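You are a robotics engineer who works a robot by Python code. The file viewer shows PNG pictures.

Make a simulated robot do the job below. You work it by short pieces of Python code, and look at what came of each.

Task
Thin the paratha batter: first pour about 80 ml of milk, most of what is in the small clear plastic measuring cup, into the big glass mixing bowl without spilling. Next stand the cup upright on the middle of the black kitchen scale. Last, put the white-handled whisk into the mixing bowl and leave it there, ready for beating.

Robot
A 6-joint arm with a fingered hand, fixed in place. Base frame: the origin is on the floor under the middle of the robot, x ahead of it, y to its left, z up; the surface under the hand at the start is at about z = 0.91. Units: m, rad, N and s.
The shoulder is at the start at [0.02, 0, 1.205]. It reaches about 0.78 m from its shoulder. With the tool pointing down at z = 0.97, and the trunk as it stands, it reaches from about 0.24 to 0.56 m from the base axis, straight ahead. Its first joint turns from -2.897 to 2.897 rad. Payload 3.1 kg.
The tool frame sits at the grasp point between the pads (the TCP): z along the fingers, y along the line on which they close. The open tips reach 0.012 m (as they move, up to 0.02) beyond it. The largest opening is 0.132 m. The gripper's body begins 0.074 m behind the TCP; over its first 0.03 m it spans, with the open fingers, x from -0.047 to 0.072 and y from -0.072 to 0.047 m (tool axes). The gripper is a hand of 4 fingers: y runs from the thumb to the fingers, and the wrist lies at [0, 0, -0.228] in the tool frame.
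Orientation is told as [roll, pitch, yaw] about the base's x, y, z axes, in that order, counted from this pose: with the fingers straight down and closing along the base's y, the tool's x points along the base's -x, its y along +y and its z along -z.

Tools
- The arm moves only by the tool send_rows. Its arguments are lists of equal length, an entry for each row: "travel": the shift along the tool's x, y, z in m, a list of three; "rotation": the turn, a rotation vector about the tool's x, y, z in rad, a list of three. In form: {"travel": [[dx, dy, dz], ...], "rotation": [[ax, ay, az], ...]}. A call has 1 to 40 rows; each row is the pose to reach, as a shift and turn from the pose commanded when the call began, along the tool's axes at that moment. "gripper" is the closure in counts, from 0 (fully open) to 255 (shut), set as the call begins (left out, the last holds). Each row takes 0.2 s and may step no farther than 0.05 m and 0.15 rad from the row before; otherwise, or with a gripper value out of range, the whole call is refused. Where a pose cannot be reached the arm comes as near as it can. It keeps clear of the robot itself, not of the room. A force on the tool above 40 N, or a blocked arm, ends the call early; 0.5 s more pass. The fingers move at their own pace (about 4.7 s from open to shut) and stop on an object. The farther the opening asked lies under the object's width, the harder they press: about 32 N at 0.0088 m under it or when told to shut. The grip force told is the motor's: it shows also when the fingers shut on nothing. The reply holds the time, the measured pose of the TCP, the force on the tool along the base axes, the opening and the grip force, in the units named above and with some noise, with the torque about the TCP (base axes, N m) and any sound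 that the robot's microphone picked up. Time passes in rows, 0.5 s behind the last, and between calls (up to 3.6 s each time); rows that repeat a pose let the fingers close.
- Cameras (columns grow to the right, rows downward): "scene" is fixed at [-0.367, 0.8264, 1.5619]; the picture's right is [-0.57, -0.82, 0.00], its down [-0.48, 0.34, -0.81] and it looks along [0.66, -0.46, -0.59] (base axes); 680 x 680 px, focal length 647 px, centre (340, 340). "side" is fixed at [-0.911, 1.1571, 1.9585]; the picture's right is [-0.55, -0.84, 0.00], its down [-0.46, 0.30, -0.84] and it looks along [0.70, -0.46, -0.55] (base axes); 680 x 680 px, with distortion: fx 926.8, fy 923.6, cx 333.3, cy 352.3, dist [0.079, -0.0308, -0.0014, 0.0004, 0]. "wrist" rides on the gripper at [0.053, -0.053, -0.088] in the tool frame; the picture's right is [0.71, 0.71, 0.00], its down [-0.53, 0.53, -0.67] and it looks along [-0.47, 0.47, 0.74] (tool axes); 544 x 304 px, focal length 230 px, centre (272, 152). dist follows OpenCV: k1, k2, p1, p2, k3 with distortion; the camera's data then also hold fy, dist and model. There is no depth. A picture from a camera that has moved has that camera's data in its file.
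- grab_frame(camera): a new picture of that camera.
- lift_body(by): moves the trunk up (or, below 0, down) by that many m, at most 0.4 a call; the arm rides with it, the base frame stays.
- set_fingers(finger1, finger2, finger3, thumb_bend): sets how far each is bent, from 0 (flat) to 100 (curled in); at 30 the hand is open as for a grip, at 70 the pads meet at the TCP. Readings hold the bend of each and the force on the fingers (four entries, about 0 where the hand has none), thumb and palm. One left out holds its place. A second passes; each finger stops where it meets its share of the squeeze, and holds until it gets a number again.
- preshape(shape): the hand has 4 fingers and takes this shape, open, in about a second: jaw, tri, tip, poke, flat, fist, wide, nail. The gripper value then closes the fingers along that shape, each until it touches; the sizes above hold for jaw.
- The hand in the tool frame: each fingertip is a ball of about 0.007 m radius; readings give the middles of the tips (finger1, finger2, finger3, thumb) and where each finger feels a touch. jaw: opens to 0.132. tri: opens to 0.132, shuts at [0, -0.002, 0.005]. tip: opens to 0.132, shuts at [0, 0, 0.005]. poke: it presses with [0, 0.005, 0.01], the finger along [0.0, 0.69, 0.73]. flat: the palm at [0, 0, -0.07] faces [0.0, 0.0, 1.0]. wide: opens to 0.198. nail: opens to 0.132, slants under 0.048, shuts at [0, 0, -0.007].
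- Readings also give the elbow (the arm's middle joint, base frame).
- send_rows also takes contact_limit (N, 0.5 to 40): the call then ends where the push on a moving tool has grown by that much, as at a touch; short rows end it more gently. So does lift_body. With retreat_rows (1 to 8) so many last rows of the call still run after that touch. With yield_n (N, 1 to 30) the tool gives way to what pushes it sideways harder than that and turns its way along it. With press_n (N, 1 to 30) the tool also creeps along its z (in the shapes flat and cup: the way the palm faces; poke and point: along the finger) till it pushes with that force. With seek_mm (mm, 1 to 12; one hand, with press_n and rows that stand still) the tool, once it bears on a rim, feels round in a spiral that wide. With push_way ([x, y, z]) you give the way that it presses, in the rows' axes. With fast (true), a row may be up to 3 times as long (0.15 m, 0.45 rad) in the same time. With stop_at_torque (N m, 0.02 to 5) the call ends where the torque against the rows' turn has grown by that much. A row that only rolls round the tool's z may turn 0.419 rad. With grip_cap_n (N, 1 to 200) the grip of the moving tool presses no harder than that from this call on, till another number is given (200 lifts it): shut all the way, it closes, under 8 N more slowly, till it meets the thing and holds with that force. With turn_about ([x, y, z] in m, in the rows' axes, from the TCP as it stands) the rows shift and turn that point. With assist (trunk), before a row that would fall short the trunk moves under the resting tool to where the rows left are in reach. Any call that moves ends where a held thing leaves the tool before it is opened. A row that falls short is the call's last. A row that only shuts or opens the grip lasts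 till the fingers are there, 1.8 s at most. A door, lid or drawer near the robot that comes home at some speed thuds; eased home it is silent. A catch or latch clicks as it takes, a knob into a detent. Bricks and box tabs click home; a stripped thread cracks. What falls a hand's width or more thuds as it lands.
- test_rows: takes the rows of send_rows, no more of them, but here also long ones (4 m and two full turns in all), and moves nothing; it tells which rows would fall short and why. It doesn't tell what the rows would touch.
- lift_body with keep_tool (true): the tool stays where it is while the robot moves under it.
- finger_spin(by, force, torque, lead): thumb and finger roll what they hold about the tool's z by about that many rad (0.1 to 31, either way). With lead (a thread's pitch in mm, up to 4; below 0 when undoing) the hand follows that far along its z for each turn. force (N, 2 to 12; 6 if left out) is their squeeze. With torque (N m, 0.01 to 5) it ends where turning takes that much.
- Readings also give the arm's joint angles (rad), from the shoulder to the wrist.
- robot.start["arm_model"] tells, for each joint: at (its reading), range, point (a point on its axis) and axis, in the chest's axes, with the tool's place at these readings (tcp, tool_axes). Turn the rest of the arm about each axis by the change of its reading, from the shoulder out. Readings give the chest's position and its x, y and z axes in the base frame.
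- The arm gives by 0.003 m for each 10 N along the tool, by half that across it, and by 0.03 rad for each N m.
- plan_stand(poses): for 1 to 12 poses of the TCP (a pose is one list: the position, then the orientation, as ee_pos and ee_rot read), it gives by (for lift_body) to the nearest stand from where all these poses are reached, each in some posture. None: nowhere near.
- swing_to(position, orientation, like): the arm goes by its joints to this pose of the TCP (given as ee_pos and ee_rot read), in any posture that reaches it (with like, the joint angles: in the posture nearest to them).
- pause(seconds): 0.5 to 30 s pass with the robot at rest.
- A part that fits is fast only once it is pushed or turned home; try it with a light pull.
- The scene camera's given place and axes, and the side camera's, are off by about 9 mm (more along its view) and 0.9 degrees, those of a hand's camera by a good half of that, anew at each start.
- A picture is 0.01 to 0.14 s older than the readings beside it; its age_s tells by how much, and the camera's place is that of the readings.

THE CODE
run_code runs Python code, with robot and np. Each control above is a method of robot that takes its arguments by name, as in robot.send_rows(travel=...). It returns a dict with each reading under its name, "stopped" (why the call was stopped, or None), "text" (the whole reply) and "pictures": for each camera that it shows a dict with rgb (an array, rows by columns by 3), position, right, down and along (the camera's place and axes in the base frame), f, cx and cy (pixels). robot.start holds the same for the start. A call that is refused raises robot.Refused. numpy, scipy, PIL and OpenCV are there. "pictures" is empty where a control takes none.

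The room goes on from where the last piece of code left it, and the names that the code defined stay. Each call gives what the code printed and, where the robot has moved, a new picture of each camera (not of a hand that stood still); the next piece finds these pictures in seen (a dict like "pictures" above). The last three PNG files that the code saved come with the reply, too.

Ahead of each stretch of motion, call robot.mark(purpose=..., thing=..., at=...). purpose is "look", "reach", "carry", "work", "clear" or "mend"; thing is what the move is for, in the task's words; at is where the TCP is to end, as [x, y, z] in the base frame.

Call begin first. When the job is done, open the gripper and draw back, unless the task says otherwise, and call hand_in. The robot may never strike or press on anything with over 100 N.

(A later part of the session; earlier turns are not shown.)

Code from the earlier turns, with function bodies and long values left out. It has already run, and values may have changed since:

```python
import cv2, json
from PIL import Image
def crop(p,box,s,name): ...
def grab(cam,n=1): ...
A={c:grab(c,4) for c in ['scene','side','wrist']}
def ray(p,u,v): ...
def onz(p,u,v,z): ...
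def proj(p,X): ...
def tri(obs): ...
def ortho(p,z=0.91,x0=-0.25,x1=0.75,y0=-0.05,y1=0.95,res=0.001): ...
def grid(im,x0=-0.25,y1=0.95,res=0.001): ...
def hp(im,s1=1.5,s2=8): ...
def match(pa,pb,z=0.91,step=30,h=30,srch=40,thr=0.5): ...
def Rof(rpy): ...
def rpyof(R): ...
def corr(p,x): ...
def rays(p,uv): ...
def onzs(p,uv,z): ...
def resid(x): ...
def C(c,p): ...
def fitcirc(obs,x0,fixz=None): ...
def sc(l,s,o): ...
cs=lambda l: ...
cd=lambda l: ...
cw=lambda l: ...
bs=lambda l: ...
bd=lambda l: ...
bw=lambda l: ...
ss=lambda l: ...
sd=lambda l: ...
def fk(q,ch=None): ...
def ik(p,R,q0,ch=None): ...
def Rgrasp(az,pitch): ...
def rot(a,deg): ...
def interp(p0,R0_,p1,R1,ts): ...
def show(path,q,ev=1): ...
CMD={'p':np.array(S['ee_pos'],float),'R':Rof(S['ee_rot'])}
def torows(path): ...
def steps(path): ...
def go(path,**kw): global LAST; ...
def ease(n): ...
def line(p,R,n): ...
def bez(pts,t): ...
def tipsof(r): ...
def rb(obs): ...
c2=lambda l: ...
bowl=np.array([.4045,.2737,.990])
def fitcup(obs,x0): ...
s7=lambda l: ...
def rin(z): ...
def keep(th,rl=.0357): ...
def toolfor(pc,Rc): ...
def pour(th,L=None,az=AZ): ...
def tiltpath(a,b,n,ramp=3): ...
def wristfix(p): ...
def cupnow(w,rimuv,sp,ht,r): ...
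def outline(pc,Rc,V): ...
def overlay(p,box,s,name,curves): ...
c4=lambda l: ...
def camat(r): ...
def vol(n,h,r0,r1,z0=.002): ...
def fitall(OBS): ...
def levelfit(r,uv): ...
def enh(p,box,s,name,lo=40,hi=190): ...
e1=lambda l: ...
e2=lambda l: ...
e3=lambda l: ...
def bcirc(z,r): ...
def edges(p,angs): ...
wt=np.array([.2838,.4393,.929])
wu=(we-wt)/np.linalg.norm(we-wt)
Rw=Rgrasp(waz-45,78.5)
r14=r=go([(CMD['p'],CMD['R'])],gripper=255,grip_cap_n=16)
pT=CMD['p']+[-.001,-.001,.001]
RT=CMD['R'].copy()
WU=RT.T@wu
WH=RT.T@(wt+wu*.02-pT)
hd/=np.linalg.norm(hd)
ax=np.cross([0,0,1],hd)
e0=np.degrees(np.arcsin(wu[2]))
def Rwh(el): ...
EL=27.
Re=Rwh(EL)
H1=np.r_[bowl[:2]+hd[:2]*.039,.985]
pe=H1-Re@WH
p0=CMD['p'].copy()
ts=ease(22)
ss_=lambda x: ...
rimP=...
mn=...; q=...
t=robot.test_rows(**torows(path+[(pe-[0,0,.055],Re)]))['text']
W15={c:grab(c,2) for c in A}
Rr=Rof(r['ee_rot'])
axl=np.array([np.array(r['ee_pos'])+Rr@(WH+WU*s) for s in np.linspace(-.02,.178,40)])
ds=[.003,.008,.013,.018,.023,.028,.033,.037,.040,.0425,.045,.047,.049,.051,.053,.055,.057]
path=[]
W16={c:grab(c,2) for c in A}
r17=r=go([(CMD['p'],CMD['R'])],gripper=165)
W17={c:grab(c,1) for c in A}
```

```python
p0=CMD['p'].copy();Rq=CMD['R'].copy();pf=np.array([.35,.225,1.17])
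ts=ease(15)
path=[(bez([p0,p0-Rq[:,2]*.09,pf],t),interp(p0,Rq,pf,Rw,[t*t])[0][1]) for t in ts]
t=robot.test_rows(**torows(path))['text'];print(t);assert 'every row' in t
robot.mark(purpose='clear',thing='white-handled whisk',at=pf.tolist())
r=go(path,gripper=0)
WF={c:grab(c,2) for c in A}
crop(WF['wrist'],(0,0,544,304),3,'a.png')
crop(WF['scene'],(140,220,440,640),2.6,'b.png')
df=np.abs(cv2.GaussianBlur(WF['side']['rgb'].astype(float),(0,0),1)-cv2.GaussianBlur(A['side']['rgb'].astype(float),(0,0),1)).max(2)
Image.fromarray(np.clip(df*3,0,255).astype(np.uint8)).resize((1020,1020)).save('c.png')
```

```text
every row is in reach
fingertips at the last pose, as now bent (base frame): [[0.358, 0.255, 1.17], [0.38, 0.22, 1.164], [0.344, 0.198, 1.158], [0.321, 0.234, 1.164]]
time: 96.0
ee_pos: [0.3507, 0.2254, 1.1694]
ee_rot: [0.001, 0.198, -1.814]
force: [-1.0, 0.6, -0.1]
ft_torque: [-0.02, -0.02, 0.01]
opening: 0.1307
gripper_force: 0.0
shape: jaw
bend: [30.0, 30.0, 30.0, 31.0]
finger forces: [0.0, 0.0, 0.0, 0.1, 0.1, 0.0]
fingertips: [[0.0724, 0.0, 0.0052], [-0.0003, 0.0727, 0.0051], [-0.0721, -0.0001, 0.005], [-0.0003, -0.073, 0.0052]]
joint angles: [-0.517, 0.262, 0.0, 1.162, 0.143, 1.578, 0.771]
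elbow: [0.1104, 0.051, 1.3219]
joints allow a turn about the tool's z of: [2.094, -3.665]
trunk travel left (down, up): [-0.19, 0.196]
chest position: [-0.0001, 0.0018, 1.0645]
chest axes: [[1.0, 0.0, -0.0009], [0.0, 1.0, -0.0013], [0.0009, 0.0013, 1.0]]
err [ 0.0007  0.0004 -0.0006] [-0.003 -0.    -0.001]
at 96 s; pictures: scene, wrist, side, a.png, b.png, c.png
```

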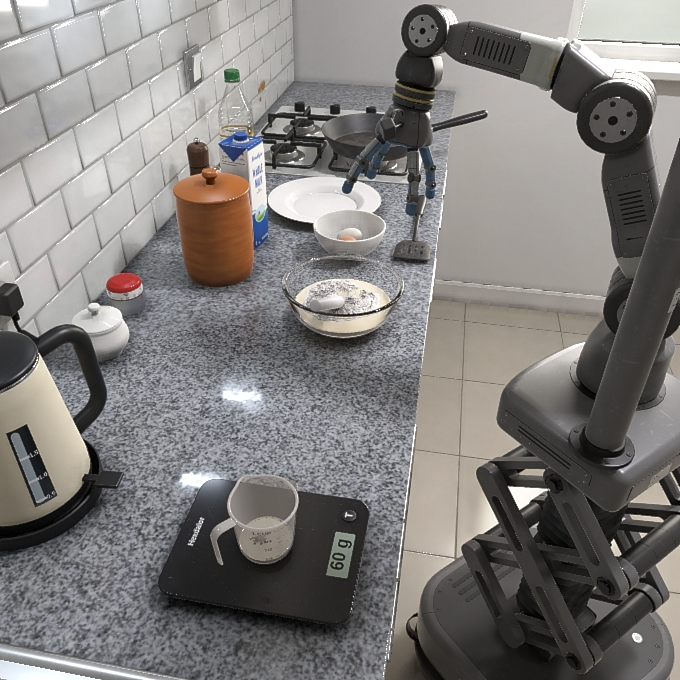

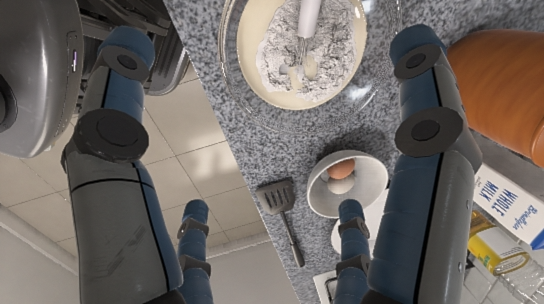

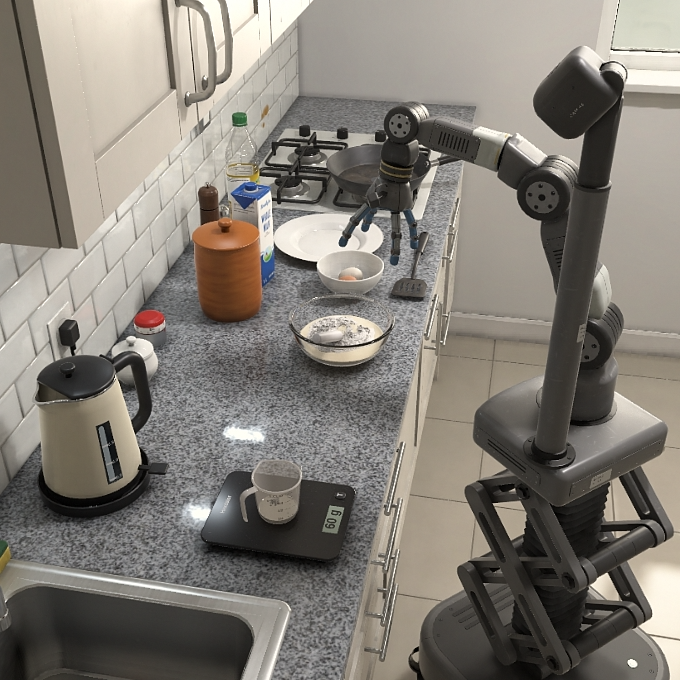

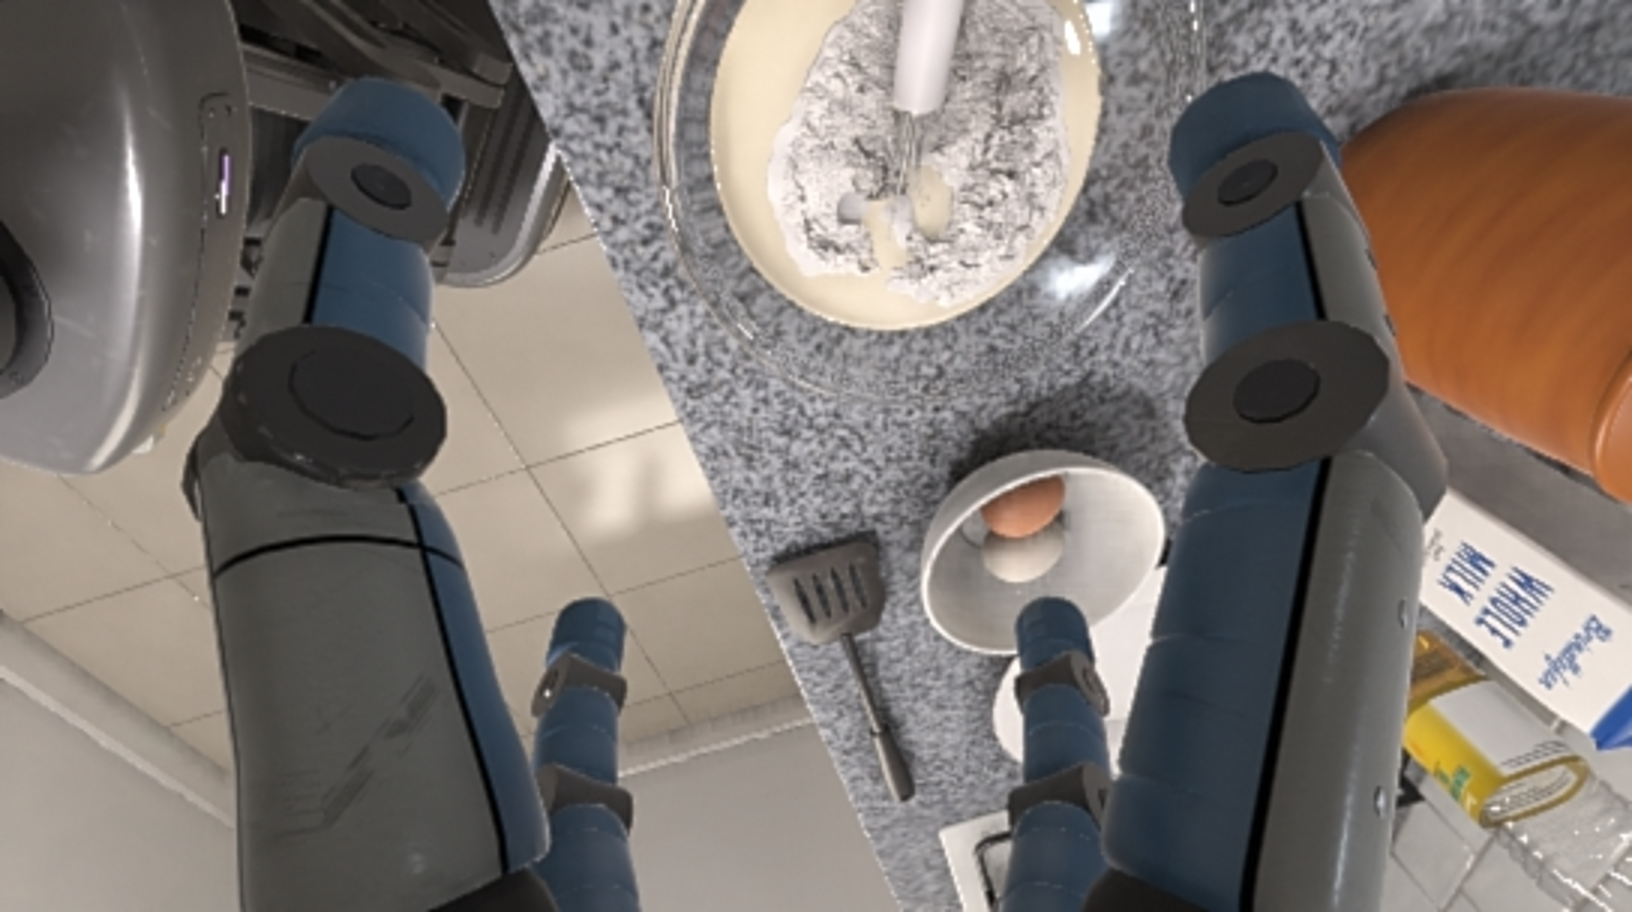

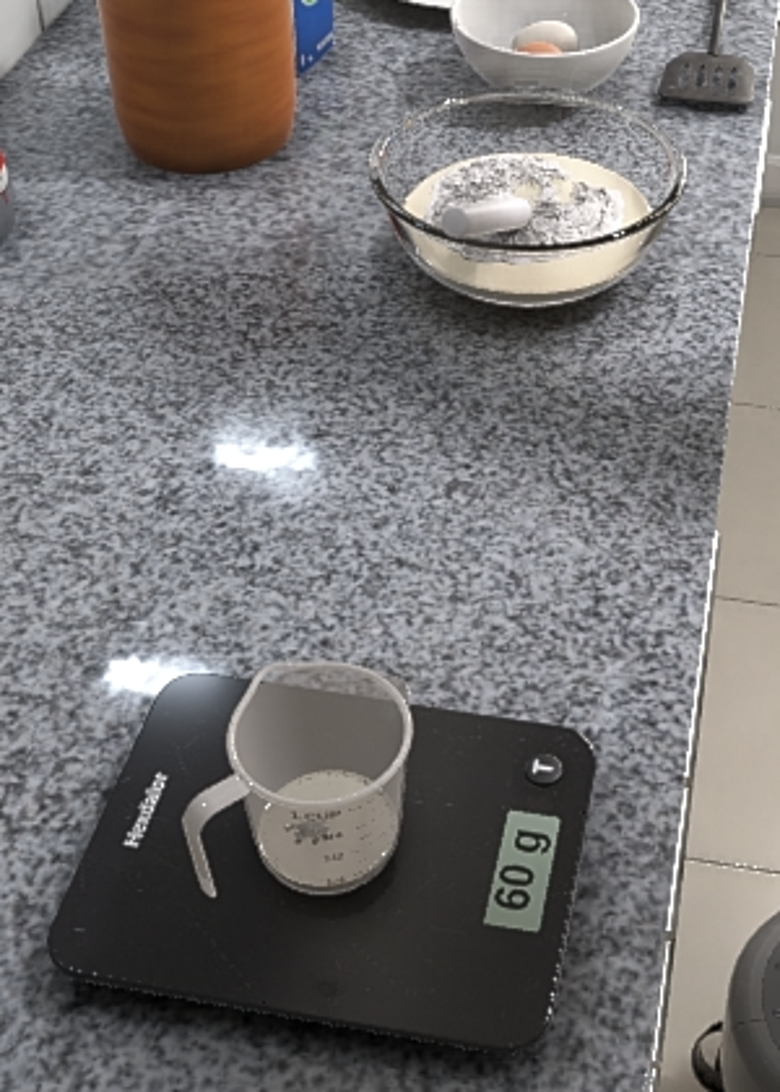

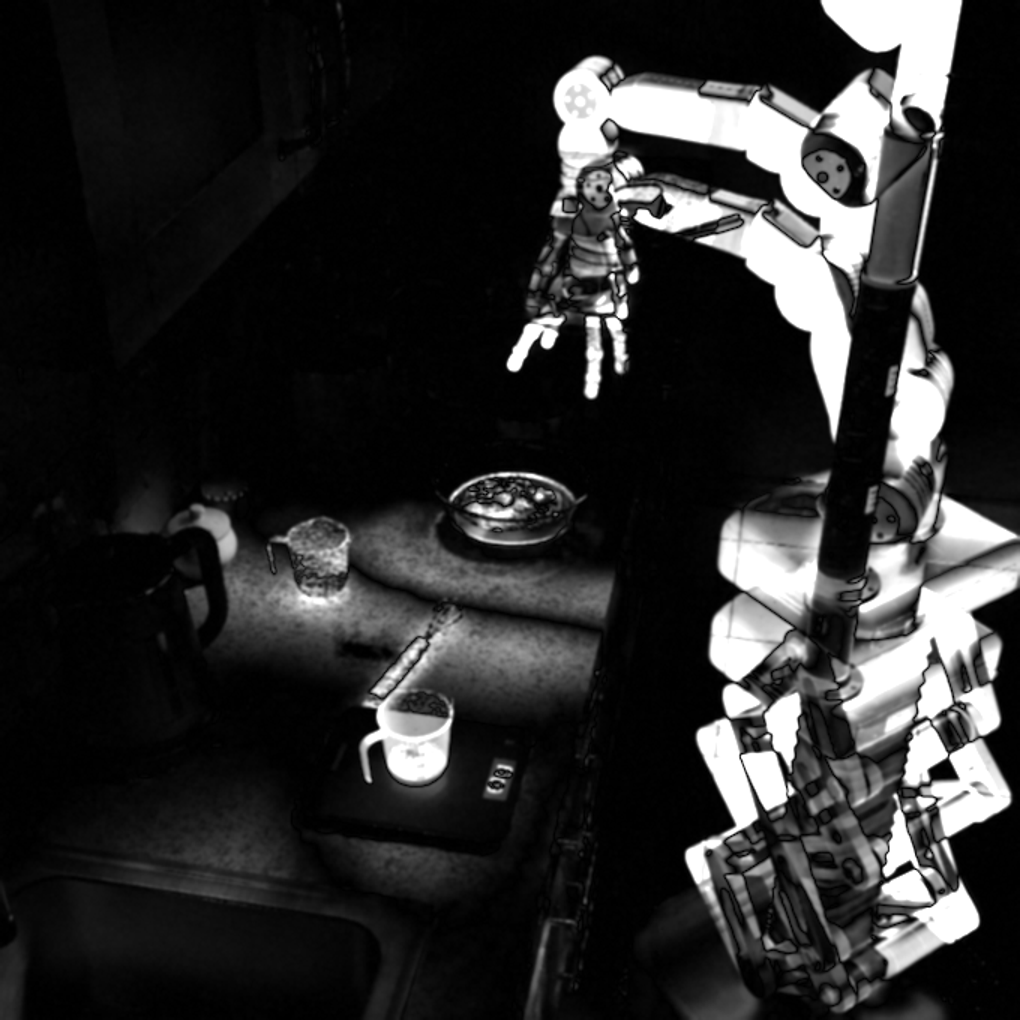

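```python
WG={c:grab(c,2) for c in ['scene','wrist']}
ims=[np.array(Image.fromarray(w['scene']['rgb']).crop((295,280,365,325)).resize((560,360),Image.BICUBIC)) for w in (W17,WF,WG)]
im2=[np.array(Image.fromarray(w['wrist']['rgb']).crop((230,0,370,90)).resize((840,540),Image.BICUBIC)) for w in (WF,WG)]
Image.fromarray(np.vstack([np.hstack(ims),np.hstack(im2)])).save('a.png')
```

```text
at 100 s; pictures: a.png
```

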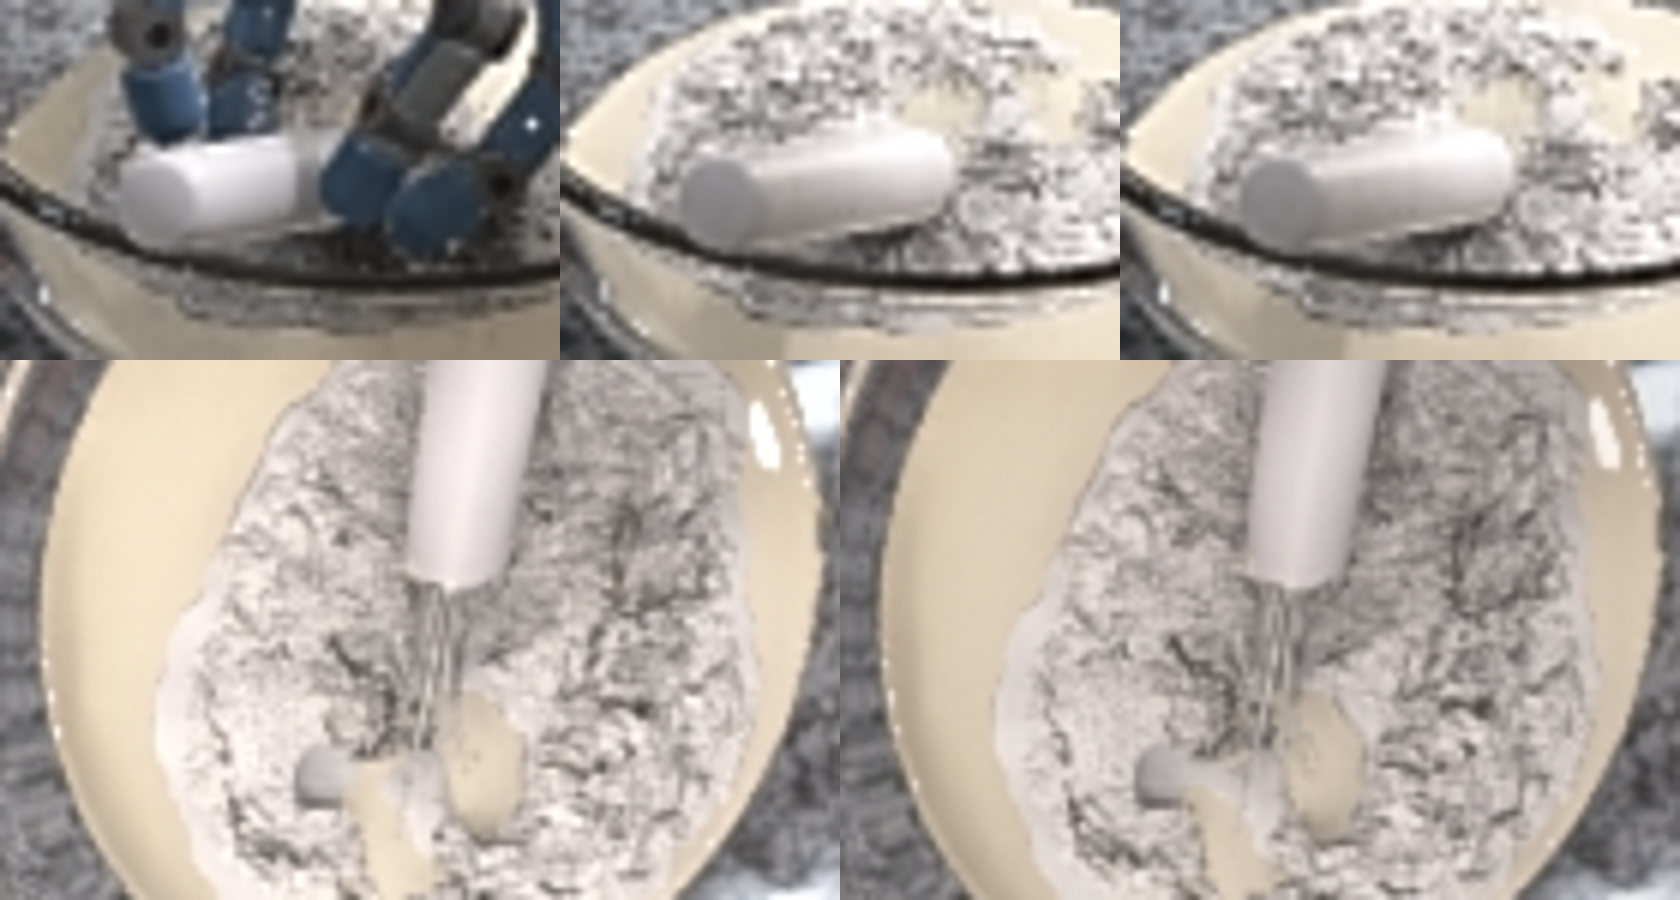

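Request:
hand_in()

```text
Handed in.
```

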